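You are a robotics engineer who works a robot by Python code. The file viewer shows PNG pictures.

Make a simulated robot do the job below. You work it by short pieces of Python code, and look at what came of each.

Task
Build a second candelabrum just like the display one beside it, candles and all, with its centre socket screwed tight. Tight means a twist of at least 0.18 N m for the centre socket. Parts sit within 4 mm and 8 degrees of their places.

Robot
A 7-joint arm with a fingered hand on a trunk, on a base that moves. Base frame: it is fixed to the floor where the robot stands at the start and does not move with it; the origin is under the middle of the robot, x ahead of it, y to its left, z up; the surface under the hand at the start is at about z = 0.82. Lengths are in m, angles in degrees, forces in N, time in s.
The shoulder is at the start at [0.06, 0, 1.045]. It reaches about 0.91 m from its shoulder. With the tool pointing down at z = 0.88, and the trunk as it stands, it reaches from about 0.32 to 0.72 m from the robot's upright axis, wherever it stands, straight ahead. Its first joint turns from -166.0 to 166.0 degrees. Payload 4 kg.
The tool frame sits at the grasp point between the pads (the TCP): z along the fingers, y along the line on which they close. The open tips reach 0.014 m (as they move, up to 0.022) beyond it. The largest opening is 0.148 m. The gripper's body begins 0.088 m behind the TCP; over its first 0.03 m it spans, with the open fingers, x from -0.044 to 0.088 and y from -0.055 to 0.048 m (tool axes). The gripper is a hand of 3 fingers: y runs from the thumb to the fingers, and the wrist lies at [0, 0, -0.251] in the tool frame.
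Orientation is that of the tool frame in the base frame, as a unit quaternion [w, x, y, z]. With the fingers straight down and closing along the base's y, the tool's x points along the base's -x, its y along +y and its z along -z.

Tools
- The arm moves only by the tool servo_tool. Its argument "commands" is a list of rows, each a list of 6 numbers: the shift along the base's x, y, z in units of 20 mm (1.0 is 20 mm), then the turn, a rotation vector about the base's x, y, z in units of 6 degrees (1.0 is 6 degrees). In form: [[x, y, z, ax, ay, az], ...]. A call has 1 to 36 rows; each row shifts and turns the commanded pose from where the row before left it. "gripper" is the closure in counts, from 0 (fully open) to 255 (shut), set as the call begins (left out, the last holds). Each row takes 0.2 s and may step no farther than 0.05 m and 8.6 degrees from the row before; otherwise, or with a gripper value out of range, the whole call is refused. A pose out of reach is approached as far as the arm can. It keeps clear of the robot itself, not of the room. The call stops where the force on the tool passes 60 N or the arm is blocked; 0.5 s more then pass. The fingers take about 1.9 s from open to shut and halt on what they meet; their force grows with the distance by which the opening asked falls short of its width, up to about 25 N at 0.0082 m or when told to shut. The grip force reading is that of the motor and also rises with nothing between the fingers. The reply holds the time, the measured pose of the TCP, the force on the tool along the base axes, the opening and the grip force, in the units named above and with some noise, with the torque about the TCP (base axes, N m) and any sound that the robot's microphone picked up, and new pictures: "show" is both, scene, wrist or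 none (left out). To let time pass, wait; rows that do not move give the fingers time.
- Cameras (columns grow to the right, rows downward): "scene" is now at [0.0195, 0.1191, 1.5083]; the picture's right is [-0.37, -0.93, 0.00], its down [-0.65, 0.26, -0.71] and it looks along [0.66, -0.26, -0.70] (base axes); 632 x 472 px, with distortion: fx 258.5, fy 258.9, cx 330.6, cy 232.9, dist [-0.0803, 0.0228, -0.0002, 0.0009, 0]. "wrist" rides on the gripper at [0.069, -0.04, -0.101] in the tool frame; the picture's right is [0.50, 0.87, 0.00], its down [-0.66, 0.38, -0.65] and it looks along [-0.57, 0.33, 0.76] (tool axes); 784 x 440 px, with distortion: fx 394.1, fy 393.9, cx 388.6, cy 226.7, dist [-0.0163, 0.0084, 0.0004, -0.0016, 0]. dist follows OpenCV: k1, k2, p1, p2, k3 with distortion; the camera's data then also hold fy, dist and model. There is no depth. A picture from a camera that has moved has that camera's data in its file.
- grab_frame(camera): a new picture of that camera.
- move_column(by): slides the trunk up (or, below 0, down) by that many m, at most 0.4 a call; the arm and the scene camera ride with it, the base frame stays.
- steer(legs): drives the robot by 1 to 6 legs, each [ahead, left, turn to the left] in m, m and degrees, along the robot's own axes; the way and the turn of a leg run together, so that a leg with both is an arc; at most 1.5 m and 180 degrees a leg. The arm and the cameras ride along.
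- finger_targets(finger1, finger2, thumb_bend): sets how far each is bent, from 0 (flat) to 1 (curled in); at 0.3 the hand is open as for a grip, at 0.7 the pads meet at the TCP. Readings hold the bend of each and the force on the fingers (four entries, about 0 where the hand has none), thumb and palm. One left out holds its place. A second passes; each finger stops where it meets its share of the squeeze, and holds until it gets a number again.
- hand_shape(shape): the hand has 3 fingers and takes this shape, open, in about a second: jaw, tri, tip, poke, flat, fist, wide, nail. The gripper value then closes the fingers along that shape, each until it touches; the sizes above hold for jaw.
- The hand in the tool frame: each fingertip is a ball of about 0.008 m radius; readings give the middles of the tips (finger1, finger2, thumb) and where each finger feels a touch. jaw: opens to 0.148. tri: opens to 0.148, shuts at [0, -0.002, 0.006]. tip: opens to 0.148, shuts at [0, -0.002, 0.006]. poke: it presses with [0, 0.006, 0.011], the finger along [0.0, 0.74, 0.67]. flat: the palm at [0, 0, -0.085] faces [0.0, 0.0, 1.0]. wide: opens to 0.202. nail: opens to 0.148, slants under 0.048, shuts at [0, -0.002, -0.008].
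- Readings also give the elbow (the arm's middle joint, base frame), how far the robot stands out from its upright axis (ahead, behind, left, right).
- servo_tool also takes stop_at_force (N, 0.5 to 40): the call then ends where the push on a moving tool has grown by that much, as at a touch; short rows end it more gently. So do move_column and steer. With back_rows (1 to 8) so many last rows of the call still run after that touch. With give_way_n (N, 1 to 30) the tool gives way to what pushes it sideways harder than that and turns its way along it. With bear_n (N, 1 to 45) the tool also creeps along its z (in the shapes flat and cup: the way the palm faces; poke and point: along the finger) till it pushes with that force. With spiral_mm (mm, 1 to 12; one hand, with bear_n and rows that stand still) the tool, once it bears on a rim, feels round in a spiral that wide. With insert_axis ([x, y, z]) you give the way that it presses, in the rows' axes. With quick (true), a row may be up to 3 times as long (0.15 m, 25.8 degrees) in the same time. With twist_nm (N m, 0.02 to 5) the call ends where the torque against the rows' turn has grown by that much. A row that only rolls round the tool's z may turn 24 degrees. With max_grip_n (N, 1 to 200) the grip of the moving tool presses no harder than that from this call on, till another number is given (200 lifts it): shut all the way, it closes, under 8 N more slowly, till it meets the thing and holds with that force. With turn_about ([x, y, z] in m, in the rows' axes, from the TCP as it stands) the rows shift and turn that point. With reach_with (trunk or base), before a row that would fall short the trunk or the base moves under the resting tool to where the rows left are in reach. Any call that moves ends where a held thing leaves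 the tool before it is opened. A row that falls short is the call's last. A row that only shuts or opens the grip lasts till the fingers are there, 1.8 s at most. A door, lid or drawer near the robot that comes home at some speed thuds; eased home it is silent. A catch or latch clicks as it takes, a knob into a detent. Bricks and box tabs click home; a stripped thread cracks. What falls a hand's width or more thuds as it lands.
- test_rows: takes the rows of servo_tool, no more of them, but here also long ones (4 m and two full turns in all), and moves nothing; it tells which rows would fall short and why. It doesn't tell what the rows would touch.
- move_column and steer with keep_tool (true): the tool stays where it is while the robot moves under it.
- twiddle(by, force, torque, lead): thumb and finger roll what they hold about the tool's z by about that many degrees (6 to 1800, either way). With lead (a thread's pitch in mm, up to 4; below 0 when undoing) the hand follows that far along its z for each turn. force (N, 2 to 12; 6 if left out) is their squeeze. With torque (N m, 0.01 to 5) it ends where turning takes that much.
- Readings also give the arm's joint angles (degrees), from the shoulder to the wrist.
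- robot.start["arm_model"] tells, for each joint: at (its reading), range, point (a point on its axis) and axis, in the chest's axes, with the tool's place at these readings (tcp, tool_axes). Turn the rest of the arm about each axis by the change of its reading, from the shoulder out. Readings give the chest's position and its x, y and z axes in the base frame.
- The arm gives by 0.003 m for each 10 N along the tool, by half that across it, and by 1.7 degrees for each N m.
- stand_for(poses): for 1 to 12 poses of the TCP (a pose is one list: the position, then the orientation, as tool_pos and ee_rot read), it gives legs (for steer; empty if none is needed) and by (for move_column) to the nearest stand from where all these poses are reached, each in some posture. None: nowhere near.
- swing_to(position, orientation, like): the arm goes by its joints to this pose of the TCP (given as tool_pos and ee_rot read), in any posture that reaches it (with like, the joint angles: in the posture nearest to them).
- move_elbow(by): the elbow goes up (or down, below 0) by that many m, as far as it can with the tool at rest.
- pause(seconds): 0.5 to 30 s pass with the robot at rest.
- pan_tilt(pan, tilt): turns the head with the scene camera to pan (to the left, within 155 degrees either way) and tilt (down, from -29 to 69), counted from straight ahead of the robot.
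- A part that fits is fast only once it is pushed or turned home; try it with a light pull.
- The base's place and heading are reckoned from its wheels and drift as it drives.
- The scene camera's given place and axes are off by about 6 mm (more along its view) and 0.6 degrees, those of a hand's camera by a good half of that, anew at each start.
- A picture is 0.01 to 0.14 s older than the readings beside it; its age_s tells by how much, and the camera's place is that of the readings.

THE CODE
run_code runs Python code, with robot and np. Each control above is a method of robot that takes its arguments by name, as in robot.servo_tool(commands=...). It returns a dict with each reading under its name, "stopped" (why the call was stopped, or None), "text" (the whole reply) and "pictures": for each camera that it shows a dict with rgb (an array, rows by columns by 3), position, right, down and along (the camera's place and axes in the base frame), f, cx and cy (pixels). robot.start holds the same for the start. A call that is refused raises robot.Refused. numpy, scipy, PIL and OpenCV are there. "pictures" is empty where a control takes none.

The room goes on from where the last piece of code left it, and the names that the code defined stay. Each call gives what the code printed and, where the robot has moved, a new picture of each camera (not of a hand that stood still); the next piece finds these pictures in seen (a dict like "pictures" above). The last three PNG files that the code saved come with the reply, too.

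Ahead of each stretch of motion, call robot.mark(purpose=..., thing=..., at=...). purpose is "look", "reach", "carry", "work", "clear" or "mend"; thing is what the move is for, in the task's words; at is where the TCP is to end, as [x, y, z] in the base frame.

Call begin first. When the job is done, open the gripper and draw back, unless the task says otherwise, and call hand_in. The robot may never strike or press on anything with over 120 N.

Request:
begin()

```text
The code runs in /workdir/runs/start0.
time_s: 0.0
tool_pos: [0.2096, -0.2557, 1.1283]
ee_rot: [0.0, 0.0, 1.0, 0.0]
force: [0.2, 0.9, -0.2]
wrist_torque: [0.02, 0.0, 0.03]
finger_gap: 0.1481
grip_force: 0.0
shape: jaw
bend: [0.3, 0.3, 0.3]
finger forces: [0.0, 0.1, 0.0, 0.0, 0.1, 0.0]
fingertips: [[0.0708, 0.0411, 0.0068], [-0.0709, 0.0411, 0.0055], [0.0, -0.0822, 0.0063]]
joint angles: [11.9, -15.0, -38.2, 108.1, -9.3, 83.8, -138.2]
elbow: [-0.0014, -0.0094, 1.378]
trunk travel left (down, up): [-0.48, 0.11]
robot x, y, heading: [-0.0, -0.0004, 0.0]
stands out: [0.293, 0.285, 0.312, 0.347]
chest position: [0.0002, -0.0, 1.0443]
chest axes: [[1.0, 0.0, 0.0], [0.0, 1.0, 0.0], [0.0, 0.0, 1.0]]
head pan, tilt: [-21.8, 44.7]
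at 0 s; pictures: scene, wrist
```

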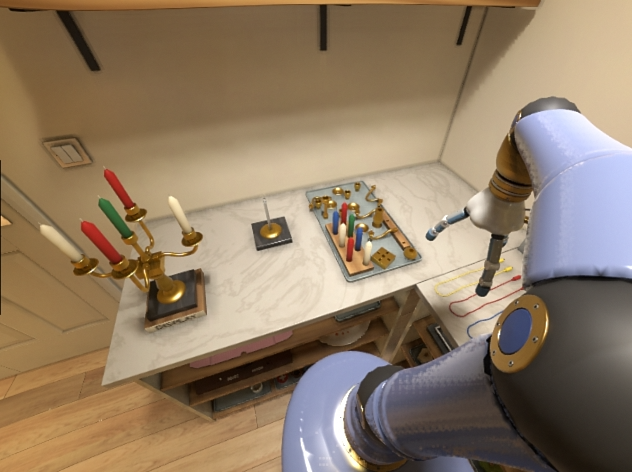

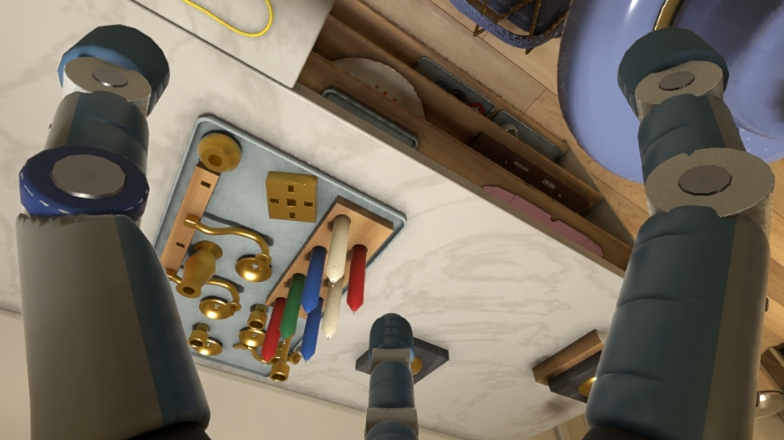

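```python
import cv2, os, json
from PIL import Image
print(robot.start.keys())
print(robot.start['text'])
print(robot.start['arm_model'])
for k,p in robot.start['pictures'].items():
    print(k,{a:b for a,b in p.items() if a!='rgb'})
def crop(p,box,s,name):
    im=Image.fromarray(p['rgb']).crop(box)
    im=im.resize((int(im.width*s),int(im.height*s)),Image.BICUBIC)
    im.save(name)
P0=robot.start['pictures']
crop(P0['scene'],(20,150,240,340),5,'a.png')
crop(P0['scene'],(240,170,440,300),6,'b.png')
crop(P0['wrist'],(140,100,460,400),4,'c.png')
print(os.getcwd())
```

```text
dict_keys(['stopped', 'text', 'time_s', 'tool_pos', 'ee_rot', 'force', 'wrist_torque', 'finger_gap', 'grip_force', 'shape', 'bend', 'finger forces', 'fingertips', 'joint angles', 'elbow', 'trunk travel left (down, up)', 'robot x, y, heading', 'stands out', 'chest position', 'chest axes', 'head pan, tilt', 'pictures', 'arm_model'])
time_s: 0.0
tool_pos: [0.2096, -0.2557, 1.1283]
ee_rot: [0.0, 0.0, 1.0, 0.0]
force: [0.2, 0.9, -0.2]
wrist_torque: [0.02, 0.0, 0.03]
finger_gap: 0.1481
grip_force: 0.0
shape: jaw
bend: [0.3, 0.3, 0.3]
finger forces: [0.0, 0.1, 0.0, 0.0, 0.1, 0.0]
fingertips: [[0.0708, 0.0411, 0.0068], [-0.0709, 0.0411, 0.0055], [0.0, -0.0822, 0.0063]]
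joint angles: [11.9, -15.0, -38.2, 108.1, -9.3, 83.8, -138.2]
elbow: [-0.0014, -0.0094, 1.378]
trunk travel left (down, up): [-0.48, 0.11]
robot x, y, heading: [-0.0, -0.0004, 0.0]
stands out: [0.293, 0.285, 0.312, 0.347]
chest position: [0.0002, -0.0, 1.0443]
chest axes: [[1.0, 0.0, 0.0], [0.0, 1.0, 0.0], [0.0, 0.0, 1.0]]
head pan, tilt: [-21.8, 44.7]
{'at': [11.9, -14.98, -38.24, 108.12, -9.26, 83.82, -138.18], 'range': [[-164.0, 164.0], [-84.0, 118.0], [-147.0, 147.0], [2.0, 147.0], [-164.0, 164.0], [-115.0, 115.0], [-172.0, 172.0]], 'point': [[0.06, 0.0, -0.1617], [0.06, 0.0, 0.0002], [0.0345, 0.0054, 0.0977], [-0.0026, -0.0099, 0.3328], [0.0642, -0.0934, 0.3575], [0.21, -0.2563, 0.3338], [0.21, -0.2563, 0.2638]], 'axis': [[0.0, 0.0, -1.0], [0.2062, 0.9785, 0.0], [-0.2528, 0.0533, 0.966], [0.7471, 0.6452, 0.16], [0.6629, -0.7409, -0.1076], [0.7452, 0.6668, 0.0], [0.0, 0.0, -1.0]], 'slides': [False, False, False, False, False, False, False], 'tcp': [0.21, -0.2563, 0.0831], 'tool_axes': [[-1.0, 0.0, 0.0], [0.0, 1.0, 0.0], [0.0, 0.0, -1.0]]}
scene {'position': array([0.0195, 0.1191, 1.5083]), 'right': array([-0.3719, -0.9283,  0.    ]), 'down': array([-0.653 ,  0.2616, -0.7108]), 'along': array([ 0.6598, -0.2643, -0.7034]), 'f': 258.5, 'cx': 330.6, 'cy': 232.9, 'fy': 258.9, 'dist': array([-0.0803,  0.0228, -0.0002,  0.0009,  0.    ]), 'model': 'radial', 'age_s': 0.044}
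wrist {'position': array([ 0.1405, -0.2948,  1.2281]), 'right': array([-5.012e-01,  8.653e-01,  1.000e-04]), 'down': array([0.6548, 0.3792, 0.6538]), 'along': array([ 0.5657,  0.3278, -0.7567]), 'f': 394.1, 'cx': 388.6, 'cy': 226.7, 'fy': 393.9, 'dist': array([-0.0163,  0.0084,  0.0004, -0.0016,  0.    ]), 'model': 'radial', 'age_s': 0.036}
/workdir/runs/start0
at 0 s; pictures: a.png, b.png, c.png
```

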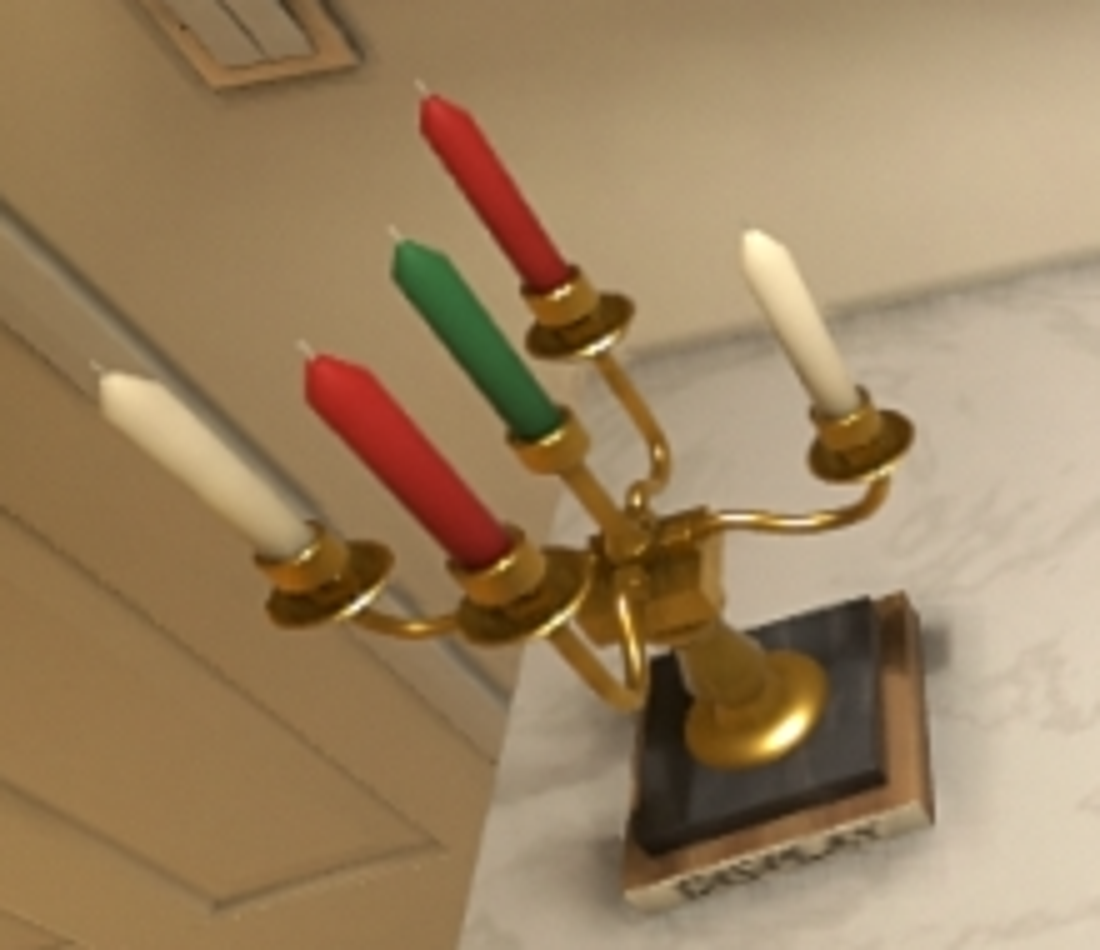

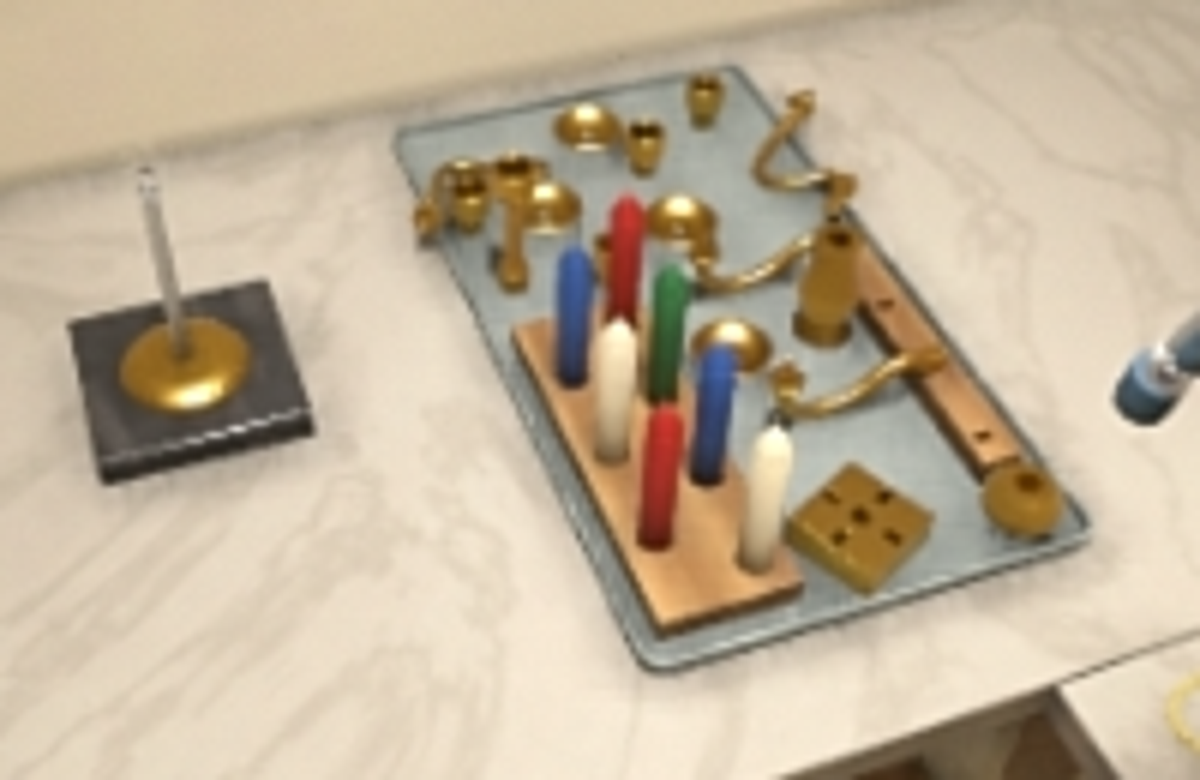

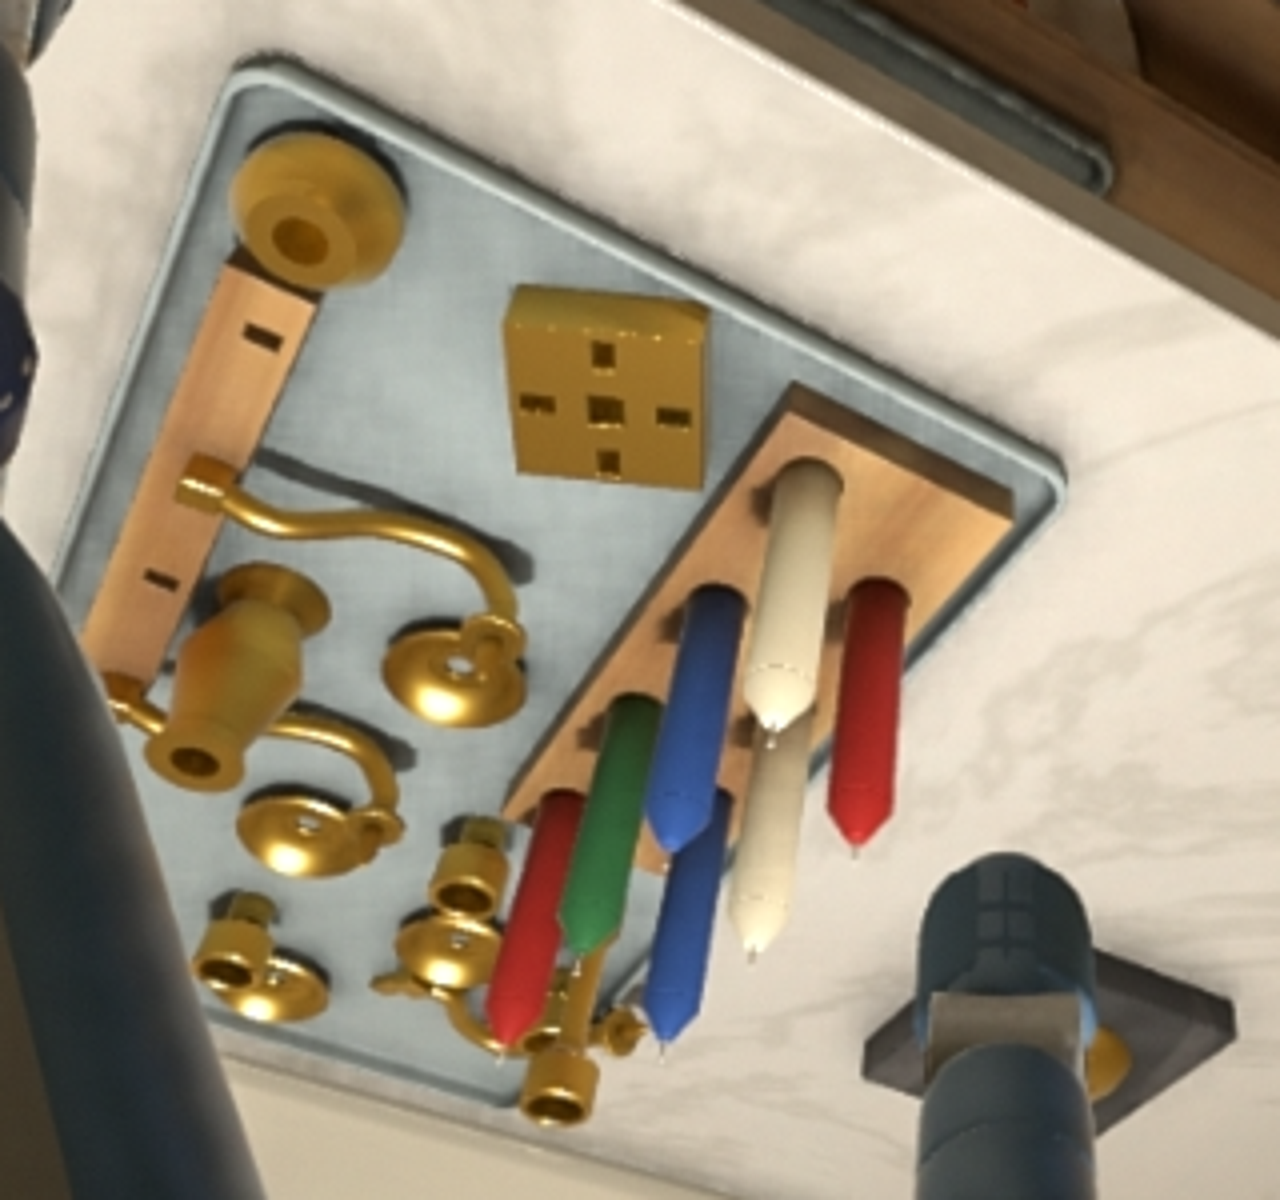

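```python
from scipy.spatial.transform import Rotation as Rot
from scipy.optimize import least_squares
np.set_printoptions(precision=4,suppress=True,linewidth=150)
def KD(p):
    return np.array([[p['f'],0,p['cx']],[0,p['fy'],p['cy']],[0,0,1.]]),np.array(p['dist'],float)
def RC(p): return np.array([p['right'],p['down'],p['along']],float)
def ray(p,uv):
    K,D=KD(p)
    n=cv2.undistortPointsIter(np.array([[uv]],float),K,D,None,None,(3,100,1e-10))[0,0]
    d=RC(p).T@np.array([n[0],n[1],1.]); return np.array(p['position'],float),d/np.linalg.norm(d)
def onz(p,uv,z):
    o,d=ray(p,uv); return o+d*(z-o[2])/d[2]
def proj(p,X):
    K,D=KD(p); X=np.atleast_2d(X).astype(float)
    c=(X-p['position'])@RC(p).T
    return cv2.projectPoints(c,np.zeros(3),np.zeros(3),K,D)[0][:,0]
def tri(obs):
    A=np.zeros((3,3));b=np.zeros(3)
    for p,uv in obs:
        o,d=ray(p,uv);M=np.eye(3)-np.outer(d,d);A+=M;b+=M@o
    X=np.linalg.solve(A,b)
    return X,[np.round(proj(p,X)[0]-uv,1) for p,uv in obs]
def avg(cam,n=8):
    ims=[]
    for i in range(n):
        r=robot.grab_frame(camera=cam); p=r['pictures'][cam]; ims.append(p['rgb'].astype(float))
    p=dict(p); p['rgb']=np.clip(np.mean(ims,0)+.5,0,255).astype(np.uint8); return p
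S0=avg('scene');W0=avg('wrist')
print(S0['position'],W0['position'])
def cs(u,v): return (240+u/6-0.5+0.08,170+v/6-0.5+0.08)
def cw(u,v): return (140+u/4-0.5+.125,100+v/4-0.5+.125)
for n,a,b in [('hubc',(860,515),(605,410)),('vase top',(838,238),(195,760)),('ball top',(1030,483),(300,240)),('white tip',(778,425),(772,728)),('tray corner',(660,668),(1062,485)),('tray c2',(1088,530),(250,65)),('centre sock',(515,165),(555,1105)),('slot',(982,436),(262,337))]:
    print(n,tri([(S0,cs(*a)),(W0,cw(*b))]))
for n,uv in [('base',(270,231)),('disp',(172,293)),('cornerL',(103,386)),('cornerR',(415,286)),('backR',(440,162)),('backL',(137,222))]:
    print(n,onz(S0,uv,0.82))
crop(S0,(20,150,240,340),5,'a.png')
crop(S0,(240,170,440,300),6,'b.png')
```

```text
[0.0195 0.1191 1.5083] [ 0.1405 -0.2948  1.2281]
hubc (array([ 0.4688, -0.2519,  0.8396]), [array([0.5, 2.8]), array([-4. ,  6.4])])
vase top (array([ 0.6419, -0.3255,  0.8851]), [array([-0.3,  2.4]), array([-4.9,  5.2])])
ball top (array([ 0.4479, -0.3493,  0.8476]), [array([0.5, 2.7]), array([-4.5,  6.8])])
white tip (array([ 0.4646, -0.1842,  0.9437]), [array([0.2, 3. ]), array([-4.5,  6.9])])
tray corner (array([ 0.4248, -0.1087,  0.8326]), [array([0.5, 2.1]), array([-2.5,  4.4])])
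tray c2 (array([ 0.4202, -0.3787,  0.8216]), [array([0.9, 3. ]), array([-4.6,  8.4])])
centre sock (array([ 0.7524, -0.1521,  0.912 ]), [array([-0.3,  2.5]), array([-3.9,  5.1])])
slot (array([ 0.4994, -0.3531,  0.8337]), [array([0.3, 2.6]), array([-4.5,  6.2])])
base [0.7611 0.0723 0.82  ]
disp [0.6015 0.4248 0.82  ]
cornerL [0.3755 0.5839 0.82  ]
cornerR [ 0.3444 -0.2987  0.82  ]
backR [ 0.9485 -0.8858  0.82  ]
backL [1.0223 0.5804 0.82  ]
at 0 s; pictures: a.png, b.png
```

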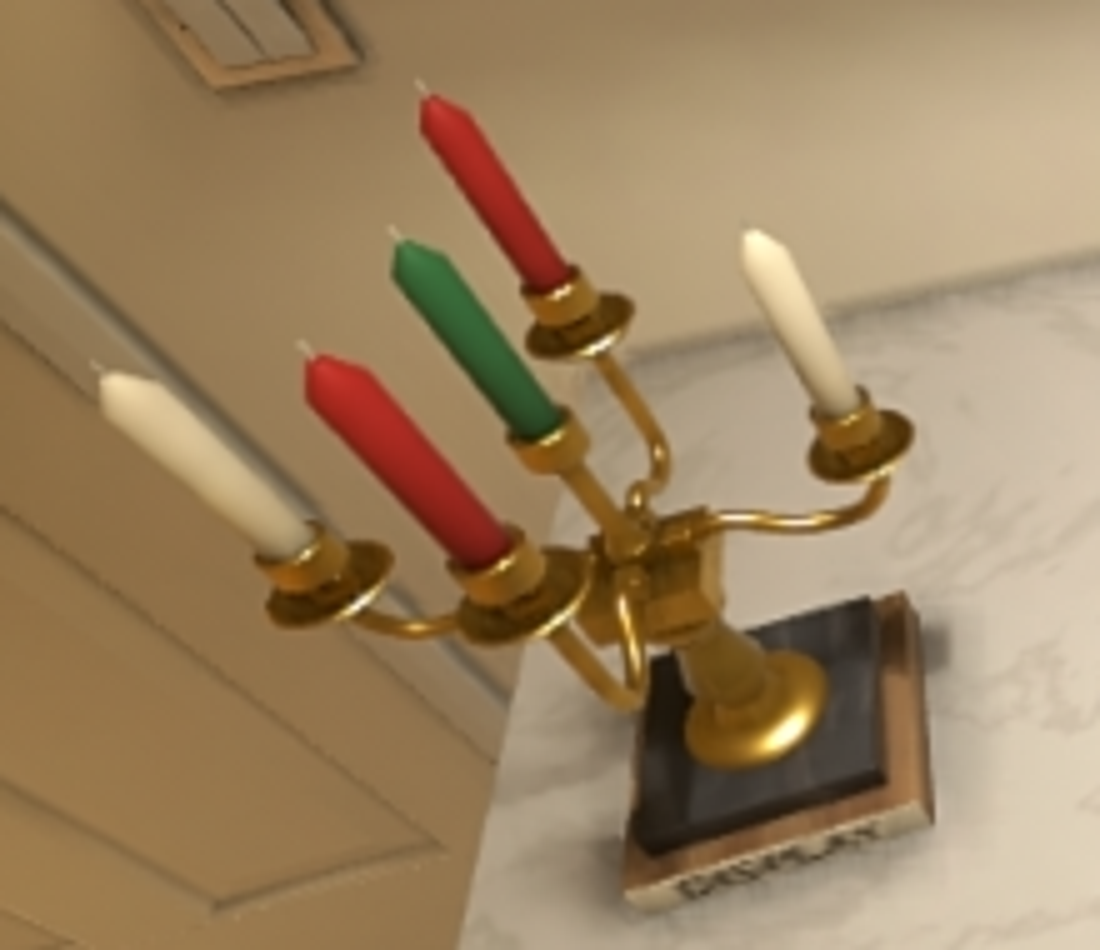

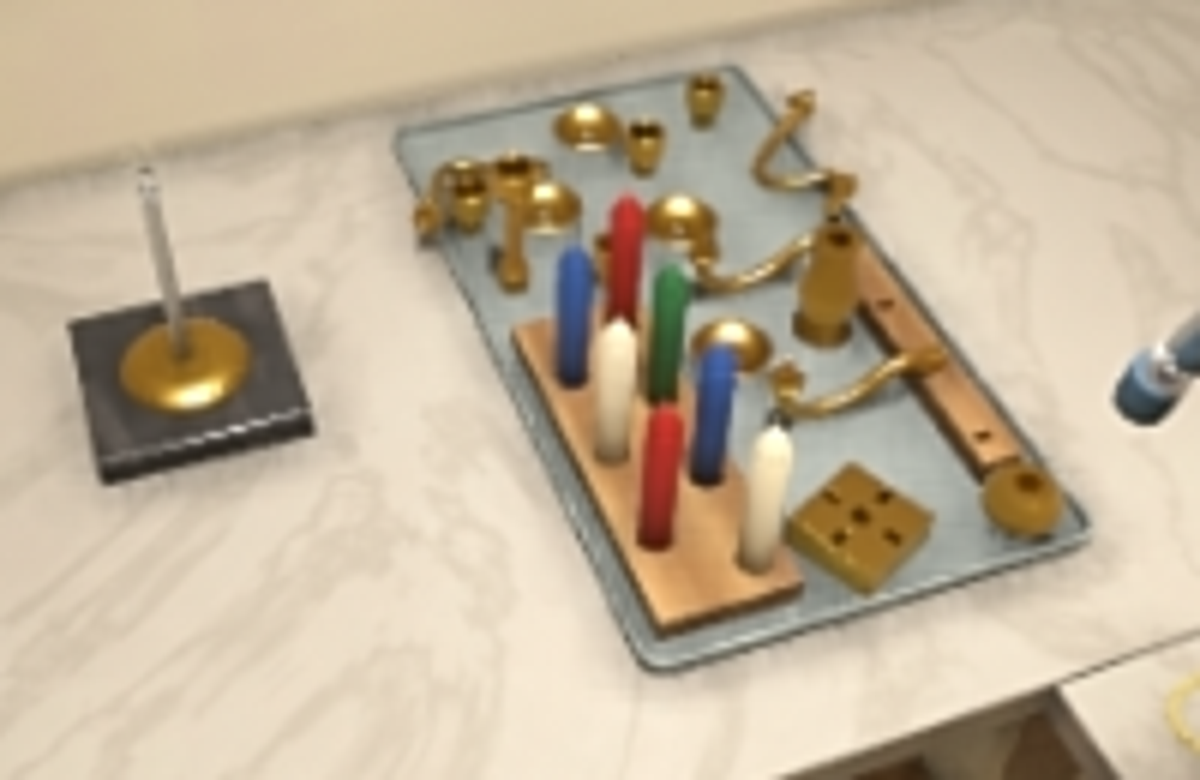

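```python
crop(S0,(90,270,480,472),3,'a.png')
crop(W0,(280,0,784,330),2.4,'b.png')
for n,uv,z in [('floorL',(214,419),0.0),('floor',(290,393),0.0),('leg',(383,362),0.0),('edge',(250,338),0.82),('side',(416,288),0.82),('side2',(460,347),0.82),('shelf bracket',(95,68),1.3)]:
    print(n,onz(S0,uv,z))
for uv in [(297,90),(630,280),(333,3),(560,100),(580,170),(630,215)]:
    print(uv,onz(W0,uv,0.82),onz(W0,uv,0.3))
for pos in [[0.76,0.07,1.0],[0.76,0.07,1.1],[0.88,-0.3,0.85],[0.70,0.07,1.1]]:
    print(pos,robot.stand_for(poses=[pos+[0,0,1,0]])['text'])
```

```text
floorL [0.4351 0.5754 0.    ]
floor [0.415  0.1889 0.    ]
leg [ 0.373 -0.338  0.   ]
edge [0.3695 0.2157 0.82  ]
side [ 0.3369 -0.2973  0.82  ]
side2 [ 0.1335 -0.2996  0.82  ]
shelf bracket [1.4323 0.5679 1.3   ]
(297, 90) [ 0.329 -0.297  0.82 ] [ 0.5691 -0.2999  0.3   ]
(630, 280) [0.3516 0.2637 0.82  ] [0.6205 0.9754 0.3   ]
(333, 3) [ 0.2354 -0.2987  0.82  ] [ 0.3564 -0.3036  0.3   ]
(560, 100) [ 0.1971 -0.0487  0.82  ] [0.2692 0.265  0.3   ]
(580, 170) [0.2488 0.0387 0.82  ] [0.3868 0.4637 0.3   ]
(630, 215) [0.2648 0.1524 0.82  ] [0.4233 0.7222 0.3   ]
[0.76, 0.07, 1.0] legs: [[0.15, 0.075, 0.0]]
by: 0.1
[0.76, 0.07, 1.1] legs: [[0.15, 0.075, 0.0]]
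by: 0.1
[0.88, -0.3, 0.85] legs: None
by: None
[0.7, 0.07, 1.1] legs: [[0.15, 0.075, 0.0]]
by: 0.1
at 0 s; pictures: scene, wrist, a.png, b.png
```

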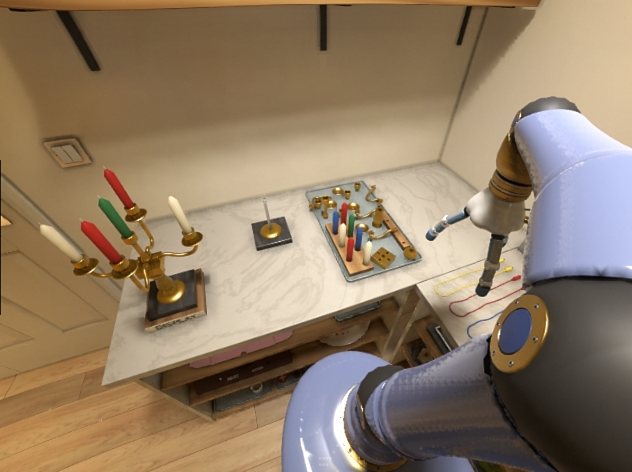

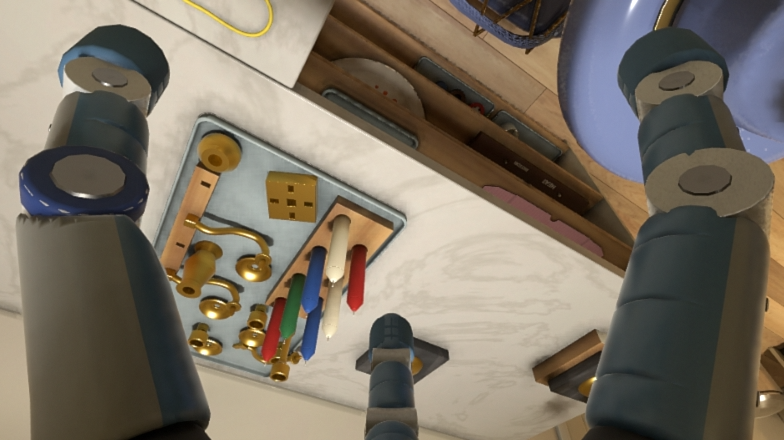

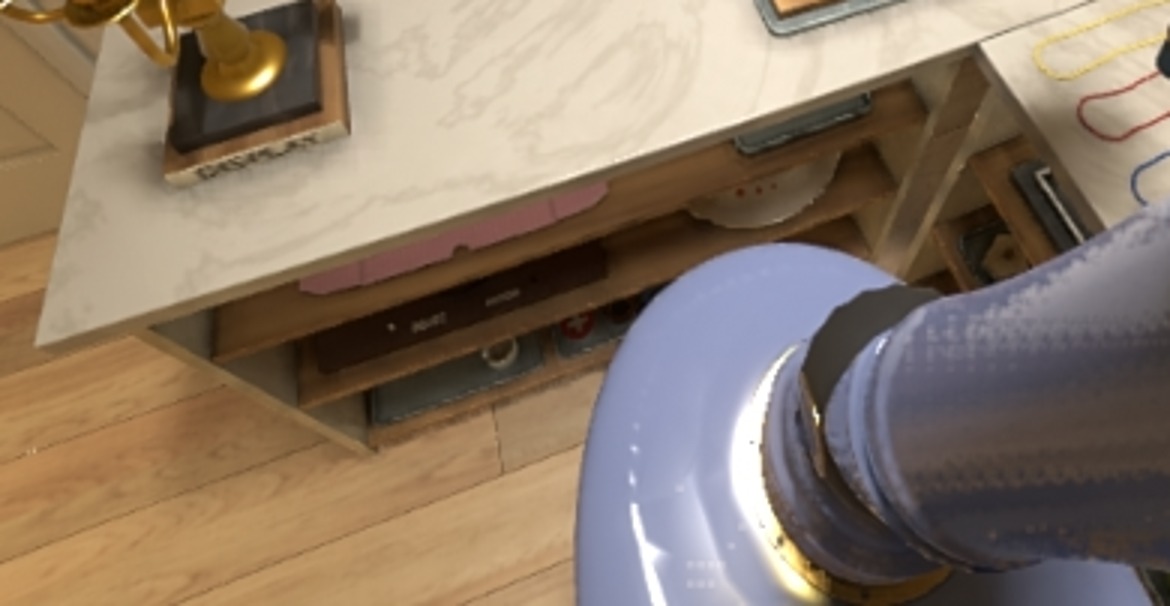

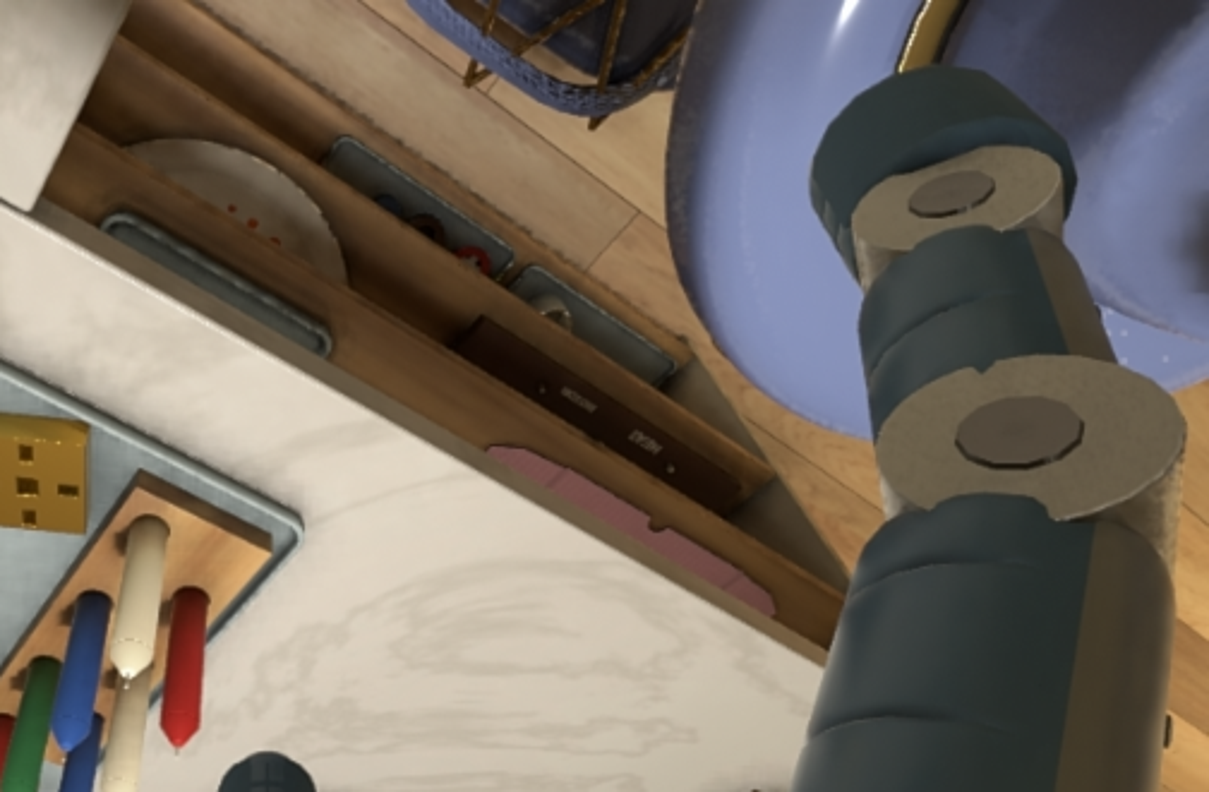

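```python
for n,uv,z in [('pan1',(588,127),.825),('pan2',(545,208),.825),('pan3',(682,218),.825),('pan4',(730,345),.825),('cup1',(704,118),.822),('cup2',(644,168),.822),('cup3',(470,225),.822),('cup4',(610,280),.822),('csock',(512,283),.822),('armL a',(428,225),.826),('armL b',(545,170),.826),('rack5',(843,195),.835),('rack4',(830,262),.835),('rack3',(882,302),.835),('rack2',(930,365),.835),('rack1',(982,436),.835),('trayFL',(395,135),.825),('trayFR',(735,65),.825),('baseNL',(103,483),.82),('baseNR',(314,435),.82),('rod',(183,352),.85)]:
    print(n,onz(S0,cs(*uv),z))
AM=robot.start['arm_model']
Q0=np.array(AM['at']);PT=np.array(AM['point']);AX=np.array(AM['axis']);RNG=np.array(AM['range'])
AX=AX/np.linalg.norm(AX,axis=1)[:,None]
def fk(q,allp=False):
    R=np.eye(3);t=np.zeros(3);pts=[]
    for i in range(7):
        pts.append(R@PT[i]+t)
        Ri=Rot.from_rotvec(AX[i]*np.radians(q[i]-Q0[i])).as_matrix()
        t=t+R@(PT[i]-Ri@PT[i]);R=R@Ri
    p=R@np.array(AM['tcp'])+t;Rt=R@np.array(AM['tool_axes']).T
    return (p,Rt,np.array(pts)) if allp else (p,Rt)
print(fk(np.zeros(7),True))
print(fk([0,90,0,2,0,0,0],True))
# outline of the blue disc
for z in (0.75,0.8,0.85,0.88):
    print(z,[onz(S0,uv,z)[:2].round(3) for uv in [(283,450),(290,395),(315,362),(350,351),(385,361)]],[onz(W0,uv,z)[:2].round(3) for uv in [(570,5),(558,85),(575,145),(620,178),(775,160)]])
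```

```text
pan1 [ 0.8992 -0.2672  0.825 ]
pan2 [ 0.8207 -0.201   0.825 ]
pan3 [ 0.7746 -0.286   0.825 ]
pan4 [ 0.6461 -0.259   0.825 ]
cup1 [ 0.8812 -0.3554  0.822 ]
cup2 [ 0.8408 -0.287   0.822 ]
cup3 [ 0.8261 -0.1465  0.822 ]
cup4 [ 0.7359 -0.2142  0.822 ]
csock [ 0.7576 -0.1519  0.822 ]
armL a [ 0.8323 -0.1178  0.826 ]
armL b [ 0.8605 -0.2169  0.826 ]
rack5 [ 0.7449 -0.3967  0.835 ]
rack4 [ 0.6845 -0.3523  0.835 ]
rack3 [ 0.6366 -0.3641  0.835 ]
rack2 [ 0.574  -0.3618  0.835 ]
rack1 [ 0.5097 -0.3584  0.835 ]
trayFL [ 0.9437 -0.1294  0.825 ]
trayFR [ 0.9334 -0.408   0.825 ]
baseNL [0.6824 0.1378 0.82  ]
baseNR [0.6735 0.0098 0.82  ]
rod [0.7431 0.0709 0.85  ]
(array([0.0602, 0.    , 0.9109]), array([[ 0.0001, -1.    ,  0.0002],
       [ 1.    ,  0.0001, -0.    ],
       [ 0.    ,  0.0002,  1.    ]]), array([[ 0.06  ,  0.    , -0.1617],
       [ 0.06  ,  0.    ,  0.0002],
       [ 0.06  ,  0.    ,  0.1011],
       [ 0.0966,  0.    ,  0.3368],
       [ 0.0601,  0.    ,  0.4403],
       [ 0.0602,  0.    ,  0.6602],
       [ 0.0602,  0.    ,  0.7302]]))
(array([ 0.9716,  0.    , -0.0201]), array([[ 0.    ,  0.0351,  0.9994],
       [ 1.    ,  0.0001, -0.    ],
       [-0.0001,  0.9994, -0.0351]]), array([[ 0.06  ,  0.    , -0.1617],
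       [ 0.06  ,  0.    ,  0.0002],
       [ 0.1609,  0.    ,  0.0002],
       [ 0.3966,  0.    , -0.0364],
       [ 0.5013,  0.    , -0.0035],
       [ 0.7211,  0.    , -0.0113],
       [ 0.791 ,  0.    , -0.0137]]))
0.75 [array([0.108, 0.203]), array([0.214, 0.156]), array([0.269, 0.067]), array([ 0.261, -0.038]), array([ 0.197, -0.117])] [array([ 0.124, -0.077]), array([ 0.194, -0.023]), array([0.242, 0.059]), array([0.247, 0.157]), array([0.116, 0.323])]
0.8 [array([0.102, 0.198]), array([0.201, 0.153]), array([0.253, 0.07 ]), array([ 0.245, -0.027]), array([ 0.186, -0.102])] [array([ 0.126, -0.099]), array([ 0.189, -0.051]), array([0.232, 0.022]), array([0.236, 0.11 ]), array([0.119, 0.258])]
0.85 [array([0.096, 0.192]), array([0.188, 0.151]), array([0.236, 0.073]), array([ 0.229, -0.017]), array([ 0.174, -0.086])] [array([ 0.127, -0.122]), array([ 0.183, -0.08 ]), array([ 0.221, -0.015]), array([0.225, 0.063]), array([0.121, 0.194])]
0.88 [array([0.093, 0.189]), array([0.18 , 0.149]), array([0.226, 0.076]), array([ 0.219, -0.011]), array([ 0.167, -0.077])] [array([ 0.128, -0.136]), array([ 0.18 , -0.097]), array([ 0.215, -0.037]), array([0.218, 0.034]), array([0.123, 0.155])]
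at 0 s; pictures: none, as the robot has not moved
```

```python
def ca(u,v): return (20+u/5-0.4,150+v/5-0.4)
def zon(p,uv,xy):
    o,d=ray(p,uv); t=np.dot(np.array(xy)-o[:2],d[:2])/np.dot(d[:2],d[:2]); X=o+t*d
    return X[2].round(4),np.linalg.norm(X[:2]-xy).round(4)
rodxy=onz(S0,cs(183,352),0.85)[:2]
print('rod top',zon(S0,cs(147,172),rodxy))
for zb in (0.86,0.875,0.89):
    dxy=onz(S0,ca(750,700),zb)[:2];print(zb,dxy)
    for n,uv in [('hubtop',(640,560)),('sock top',(540,425)),('green tip',(402,243))]: print('  ',n,zon(S0,ca(*uv),dxy))
for uv in [(643,850),(885,780),(868,597)]: print(onz(S0,ca(*uv),0.86))
for uv in [(70,325),(268,281),(310,410),(100,460)]: print(onz(S0,cs(*uv),0.835))
crop(S0,(120,235,205,320),12,'a.png')
```

```text
rod top (np.float64(0.9876), np.float64(0.0023))
0.86 [0.5831 0.4144]
   hubtop (np.float64(0.9928), np.float64(0.0002))
   sock top (np.float64(1.0927), np.float64(0.001))
   green tip (np.float64(1.2005), np.float64(0.0008))
0.875 [0.5701 0.4076]
   hubtop (np.float64(1.0047), np.float64(0.0002))
   sock top (np.float64(1.1023), np.float64(0.001))
   green tip (np.float64(1.2076), np.float64(0.0008))
0.89 [0.557  0.4007]
   hubtop (np.float64(1.0166), np.float64(0.0002))
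   sock top (np.float64(1.1119), np.float64(0.001))
   green tip (np.float64(1.2147), np.float64(0.0008))
[0.4997 0.4688 0.86  ]
[0.4972 0.3377 0.86  ]
[0.6389 0.3438 0.86  ]
[0.8121 0.1328 0.835 ]
[0.8058 0.0025 0.835 ]
[0.6803 0.0087 0.835 ]
[0.6867 0.1358 0.835 ]
at 0 s; pictures: a.png
```

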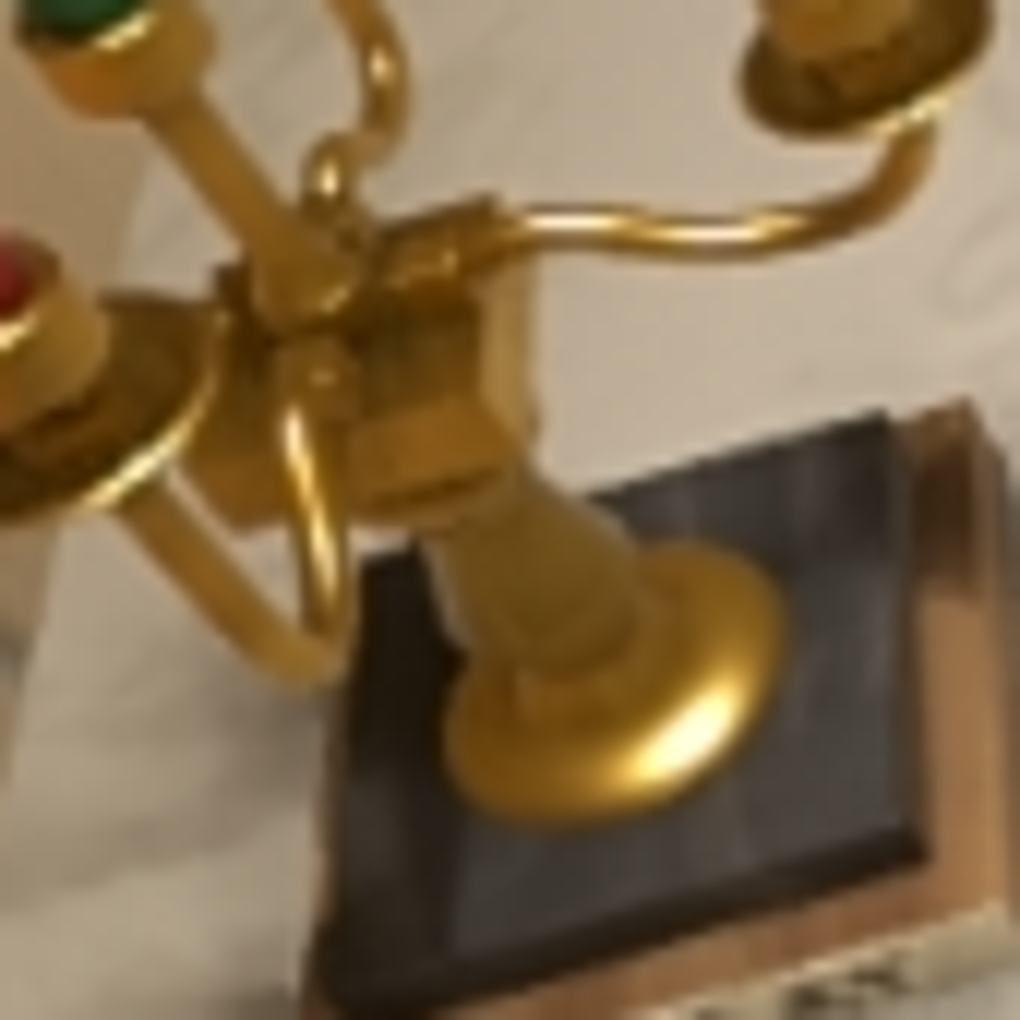

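```python
crop(W0,(420,0,640,200),5,'a.png')
crop(S0,(190,290,420,430),5,'b.png')
crop(S0,(360,270,480,380),8,'c.png')
```

```text
at 0 s; pictures: a.png, b.png, c.png
```

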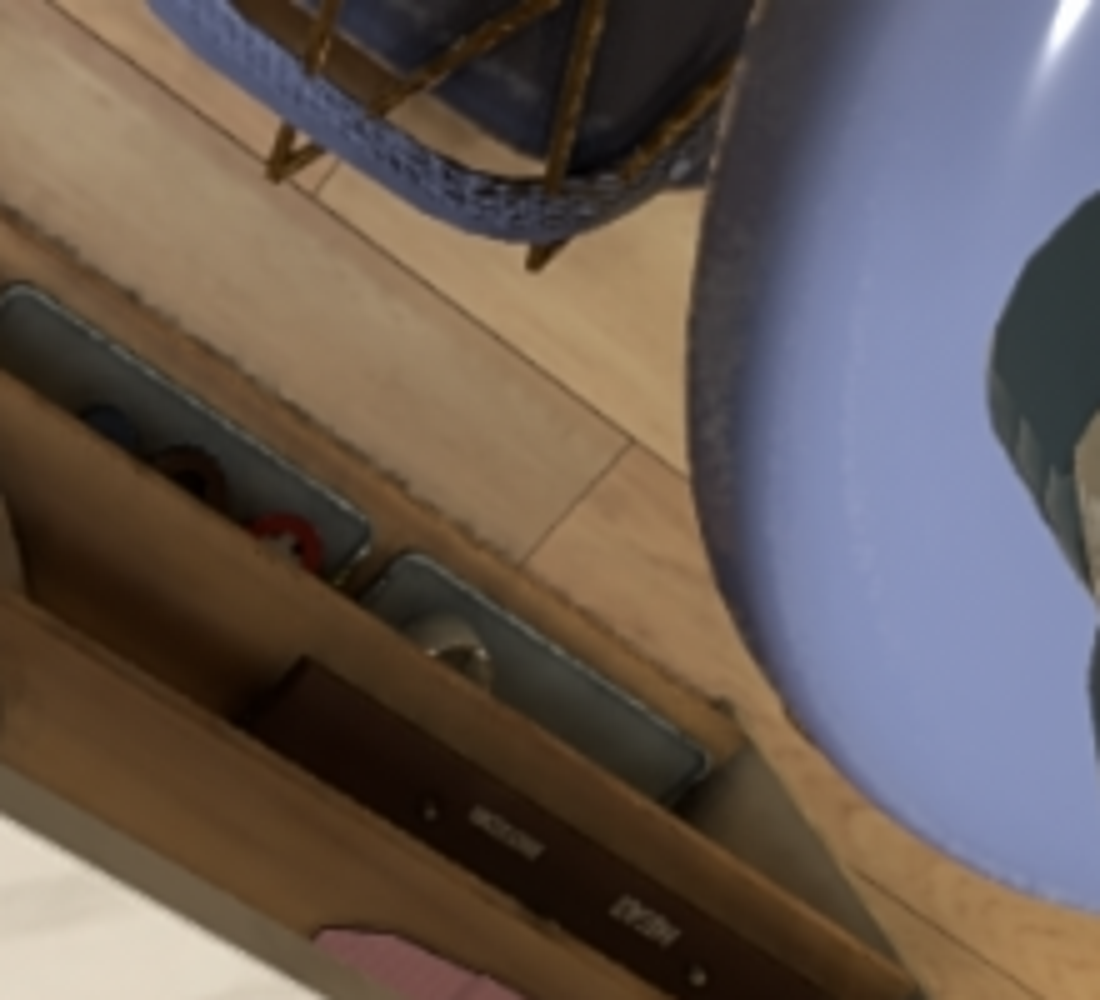

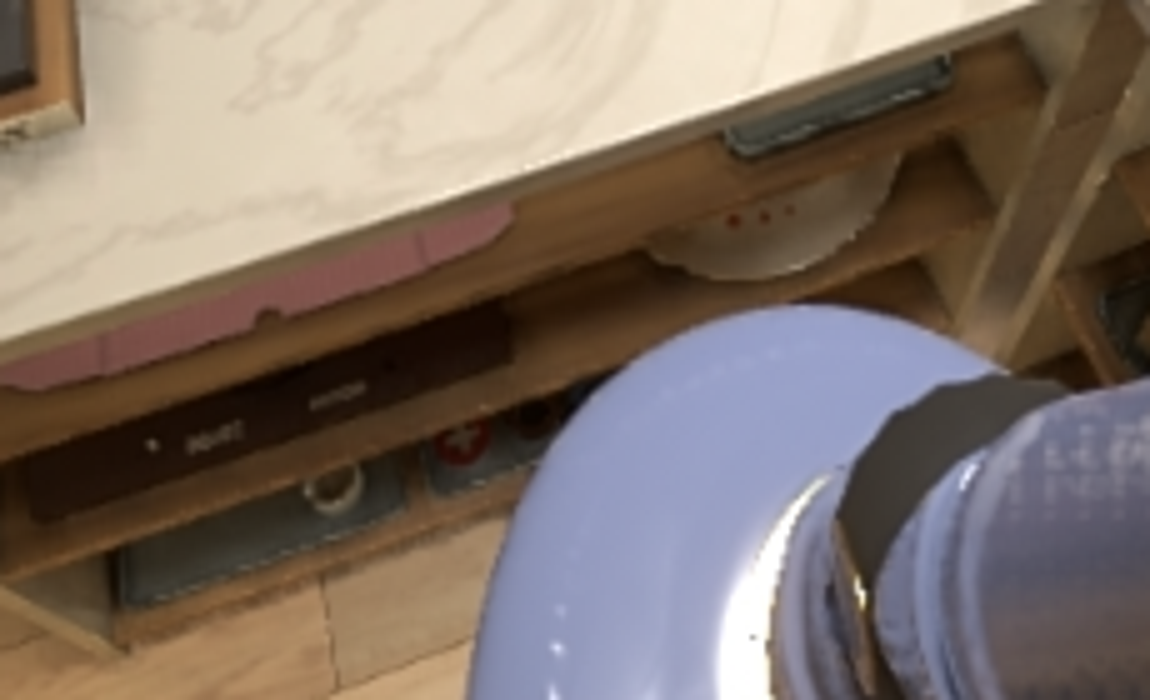

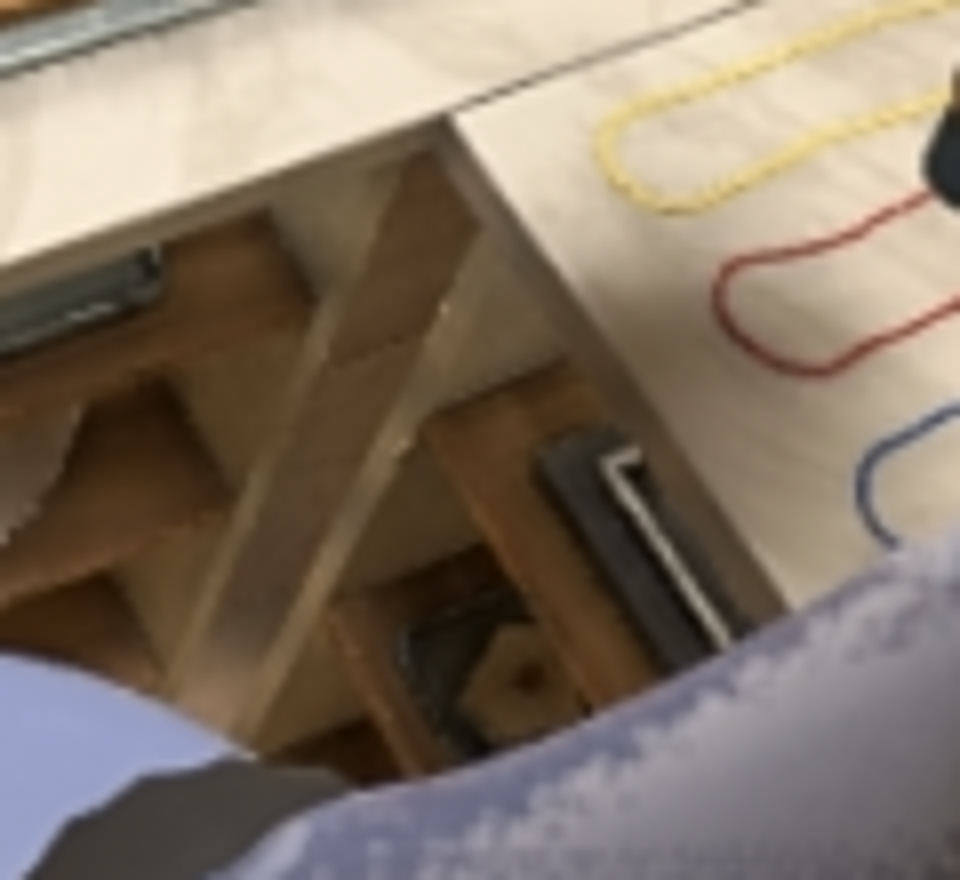

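```python
w=lambda u,v:(420+u/5-.4,v/5-.4); s=lambda u,v:(190+u/5-.4,290+v/5-.4)
print('shelf foot',tri([(S0,s(125,657)),(W0,w(730,705))]))
print('floor joint',tri([(S0,s(323,575)),(W0,w(527,565))]))
print('red thing',tri([(S0,s(460,440)),(W0,w(283,548))]))
print('mid shelf corner',tri([(S0,s(3,583)),(W0,w(915,990))]))
for uv in [(0,205),(300,410),(527,565),(730,705)]: print('floor edge',onz(W0,w(*uv),0.0),onz(W0,w(*uv),0.02))
for z in (0.05,0.15,0.25,0.35):
    print(z,[onz(W0,w(*uv),z)[:2].round(3) for uv in [(150,0),(273,178),(420,205),(530,265),(600,222),(700,185)]])
c=lambda u,v:(360+u/8-.44,270+v/8-.44)
print('corner',tri([(S0,c(450,115)),(W0,(293,88))]))
for z in (0.3,0.33,0.55,0.58,0.79): print(z,[onz(S0,c(*uv),z)[:2].round(3) for uv in [(425,425),(590,710),(325,605),(415,775),(430,150),(480,225)]])
```

```text
shelf foot (array([0.4141, 0.5691, 0.0081]), [array([0.6, 1.9]), array([-1.3,  2.4])])
floor joint (array([0.4085, 0.3681, 0.0246]), [array([1. , 2.6]), array([-1.8,  3.8])])
red thing (array([0.4676, 0.204 , 0.0704]), [array([1.1, 2.6]), array([-1.8,  4.1])])
mid shelf corner (array([0.4125, 0.5561, 0.3433]), [array([0.3, 1.3]), array([-1. ,  1.5])])
floor edge [ 0.3883 -0.0455  0.    ] [ 0.3843 -0.0496  0.02  ]
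floor edge [0.3953 0.1829 0.    ] [0.3912 0.1751 0.02  ]
floor edge [0.4009 0.3777 0.    ] [0.3966 0.3667 0.02  ]
floor edge [0.4069 0.5719 0.    ] [0.4025 0.5578 0.02  ]
0.05 [array([ 0.252, -0.043]), array([0.289, 0.068]), array([0.259, 0.149]), array([0.252, 0.225]), array([0.214, 0.243]), array([0.171, 0.278])]
0.15 [array([ 0.243, -0.064]), array([0.277, 0.038]), array([0.249, 0.111]), array([0.242, 0.181]), array([0.208, 0.197]), array([0.168, 0.229])]
0.25 [array([ 0.233, -0.086]), array([0.264, 0.007]), array([0.239, 0.074]), array([0.233, 0.137]), array([0.202, 0.152]), array([0.166, 0.18 ])]
0.35 [array([ 0.224, -0.107]), array([ 0.251, -0.024]), array([0.229, 0.036]), array([0.223, 0.093]), array([0.195, 0.106]), array([0.163, 0.132])]
corner (array([ 0.3378, -0.3012,  0.8235]), [array([1.3, 2.8]), array([-3.4,  8.4])])
0.3 [array([ 0.411, -0.478]), array([ 0.227, -0.467]), array([ 0.339, -0.36 ]), array([ 0.237, -0.355]), array([ 0.581, -0.597]), array([ 0.518, -0.594])]
0.33 [array([ 0.402, -0.463]), array([ 0.222, -0.453]), array([ 0.331, -0.348]), array([ 0.231, -0.343]), array([ 0.567, -0.579]), array([ 0.505, -0.576])]
0.55 [array([ 0.33 , -0.355]), array([ 0.184, -0.346]), array([ 0.273, -0.261]), array([ 0.192, -0.257]), array([ 0.465, -0.449]), array([ 0.415, -0.447])]
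0.58 [array([ 0.321, -0.34 ]), array([ 0.179, -0.331]), array([ 0.265, -0.249]), array([ 0.186, -0.245]), array([ 0.451, -0.431]), array([ 0.402, -0.429])]
0.79 [array([ 0.252, -0.236]), array([ 0.143, -0.229]), array([ 0.209, -0.165]), array([ 0.149, -0.163]), array([ 0.353, -0.306]), array([ 0.316, -0.305])]
at 0 s; pictures: none, as the robot has not moved
```

```python
import time,datetime
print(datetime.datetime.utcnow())
robot.mark(purpose="reach",thing="vase-shaped stem piece",at=[0.295,-0.256,1.128])
r=robot.steer(legs=[[0.085,0,0]])
print(r['text'])
S1=avg('scene');W1=avg('wrist')
crop(W1,(400,0,640,200),5,'a.png')
crop(W1,(100,40,460,400),3.3,'b.png')
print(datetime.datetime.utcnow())
```

```text
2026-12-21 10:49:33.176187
time_s: 1.4
tool_pos: [0.2987, -0.2557, 1.1284]
ee_rot: [0.0, 0.0, 1.0, 0.0]
force: [0.0, 0.1, 0.1]
wrist_torque: [0.0, 0.01, -0.01]
finger_gap: 0.1481
grip_force: 0.1
shape: jaw
bend: [0.3, 0.3, 0.3]
finger forces: [0.1, 0.0, 0.0, 0.0, 0.0, 0.0]
fingertips: [[0.0708, 0.0411, 0.0068], [-0.0709, 0.0411, 0.0055], [0.0, -0.0822, 0.0063]]
joint angles: [11.9, -15.0, -38.2, 108.1, -9.3, 83.8, -138.2]
elbow: [0.085, -0.009, 1.3785]
trunk travel left (down, up): [-0.48, 0.11]
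robot x, y, heading: [0.083, 0.0024, -0.3]
stands out: [0.293, 0.323, 0.312, 0.347]
chest position: [0.0879, -0.0005, 1.0452]
chest axes: [[1.0, 0.0006, -0.0003], [-0.0006, 1.0, 0.0], [0.0003, 0.0, 1.0]]
head pan, tilt: [-21.8, 44.7]
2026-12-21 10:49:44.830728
at 1 s; pictures: scene, wrist, a.png, b.png
```

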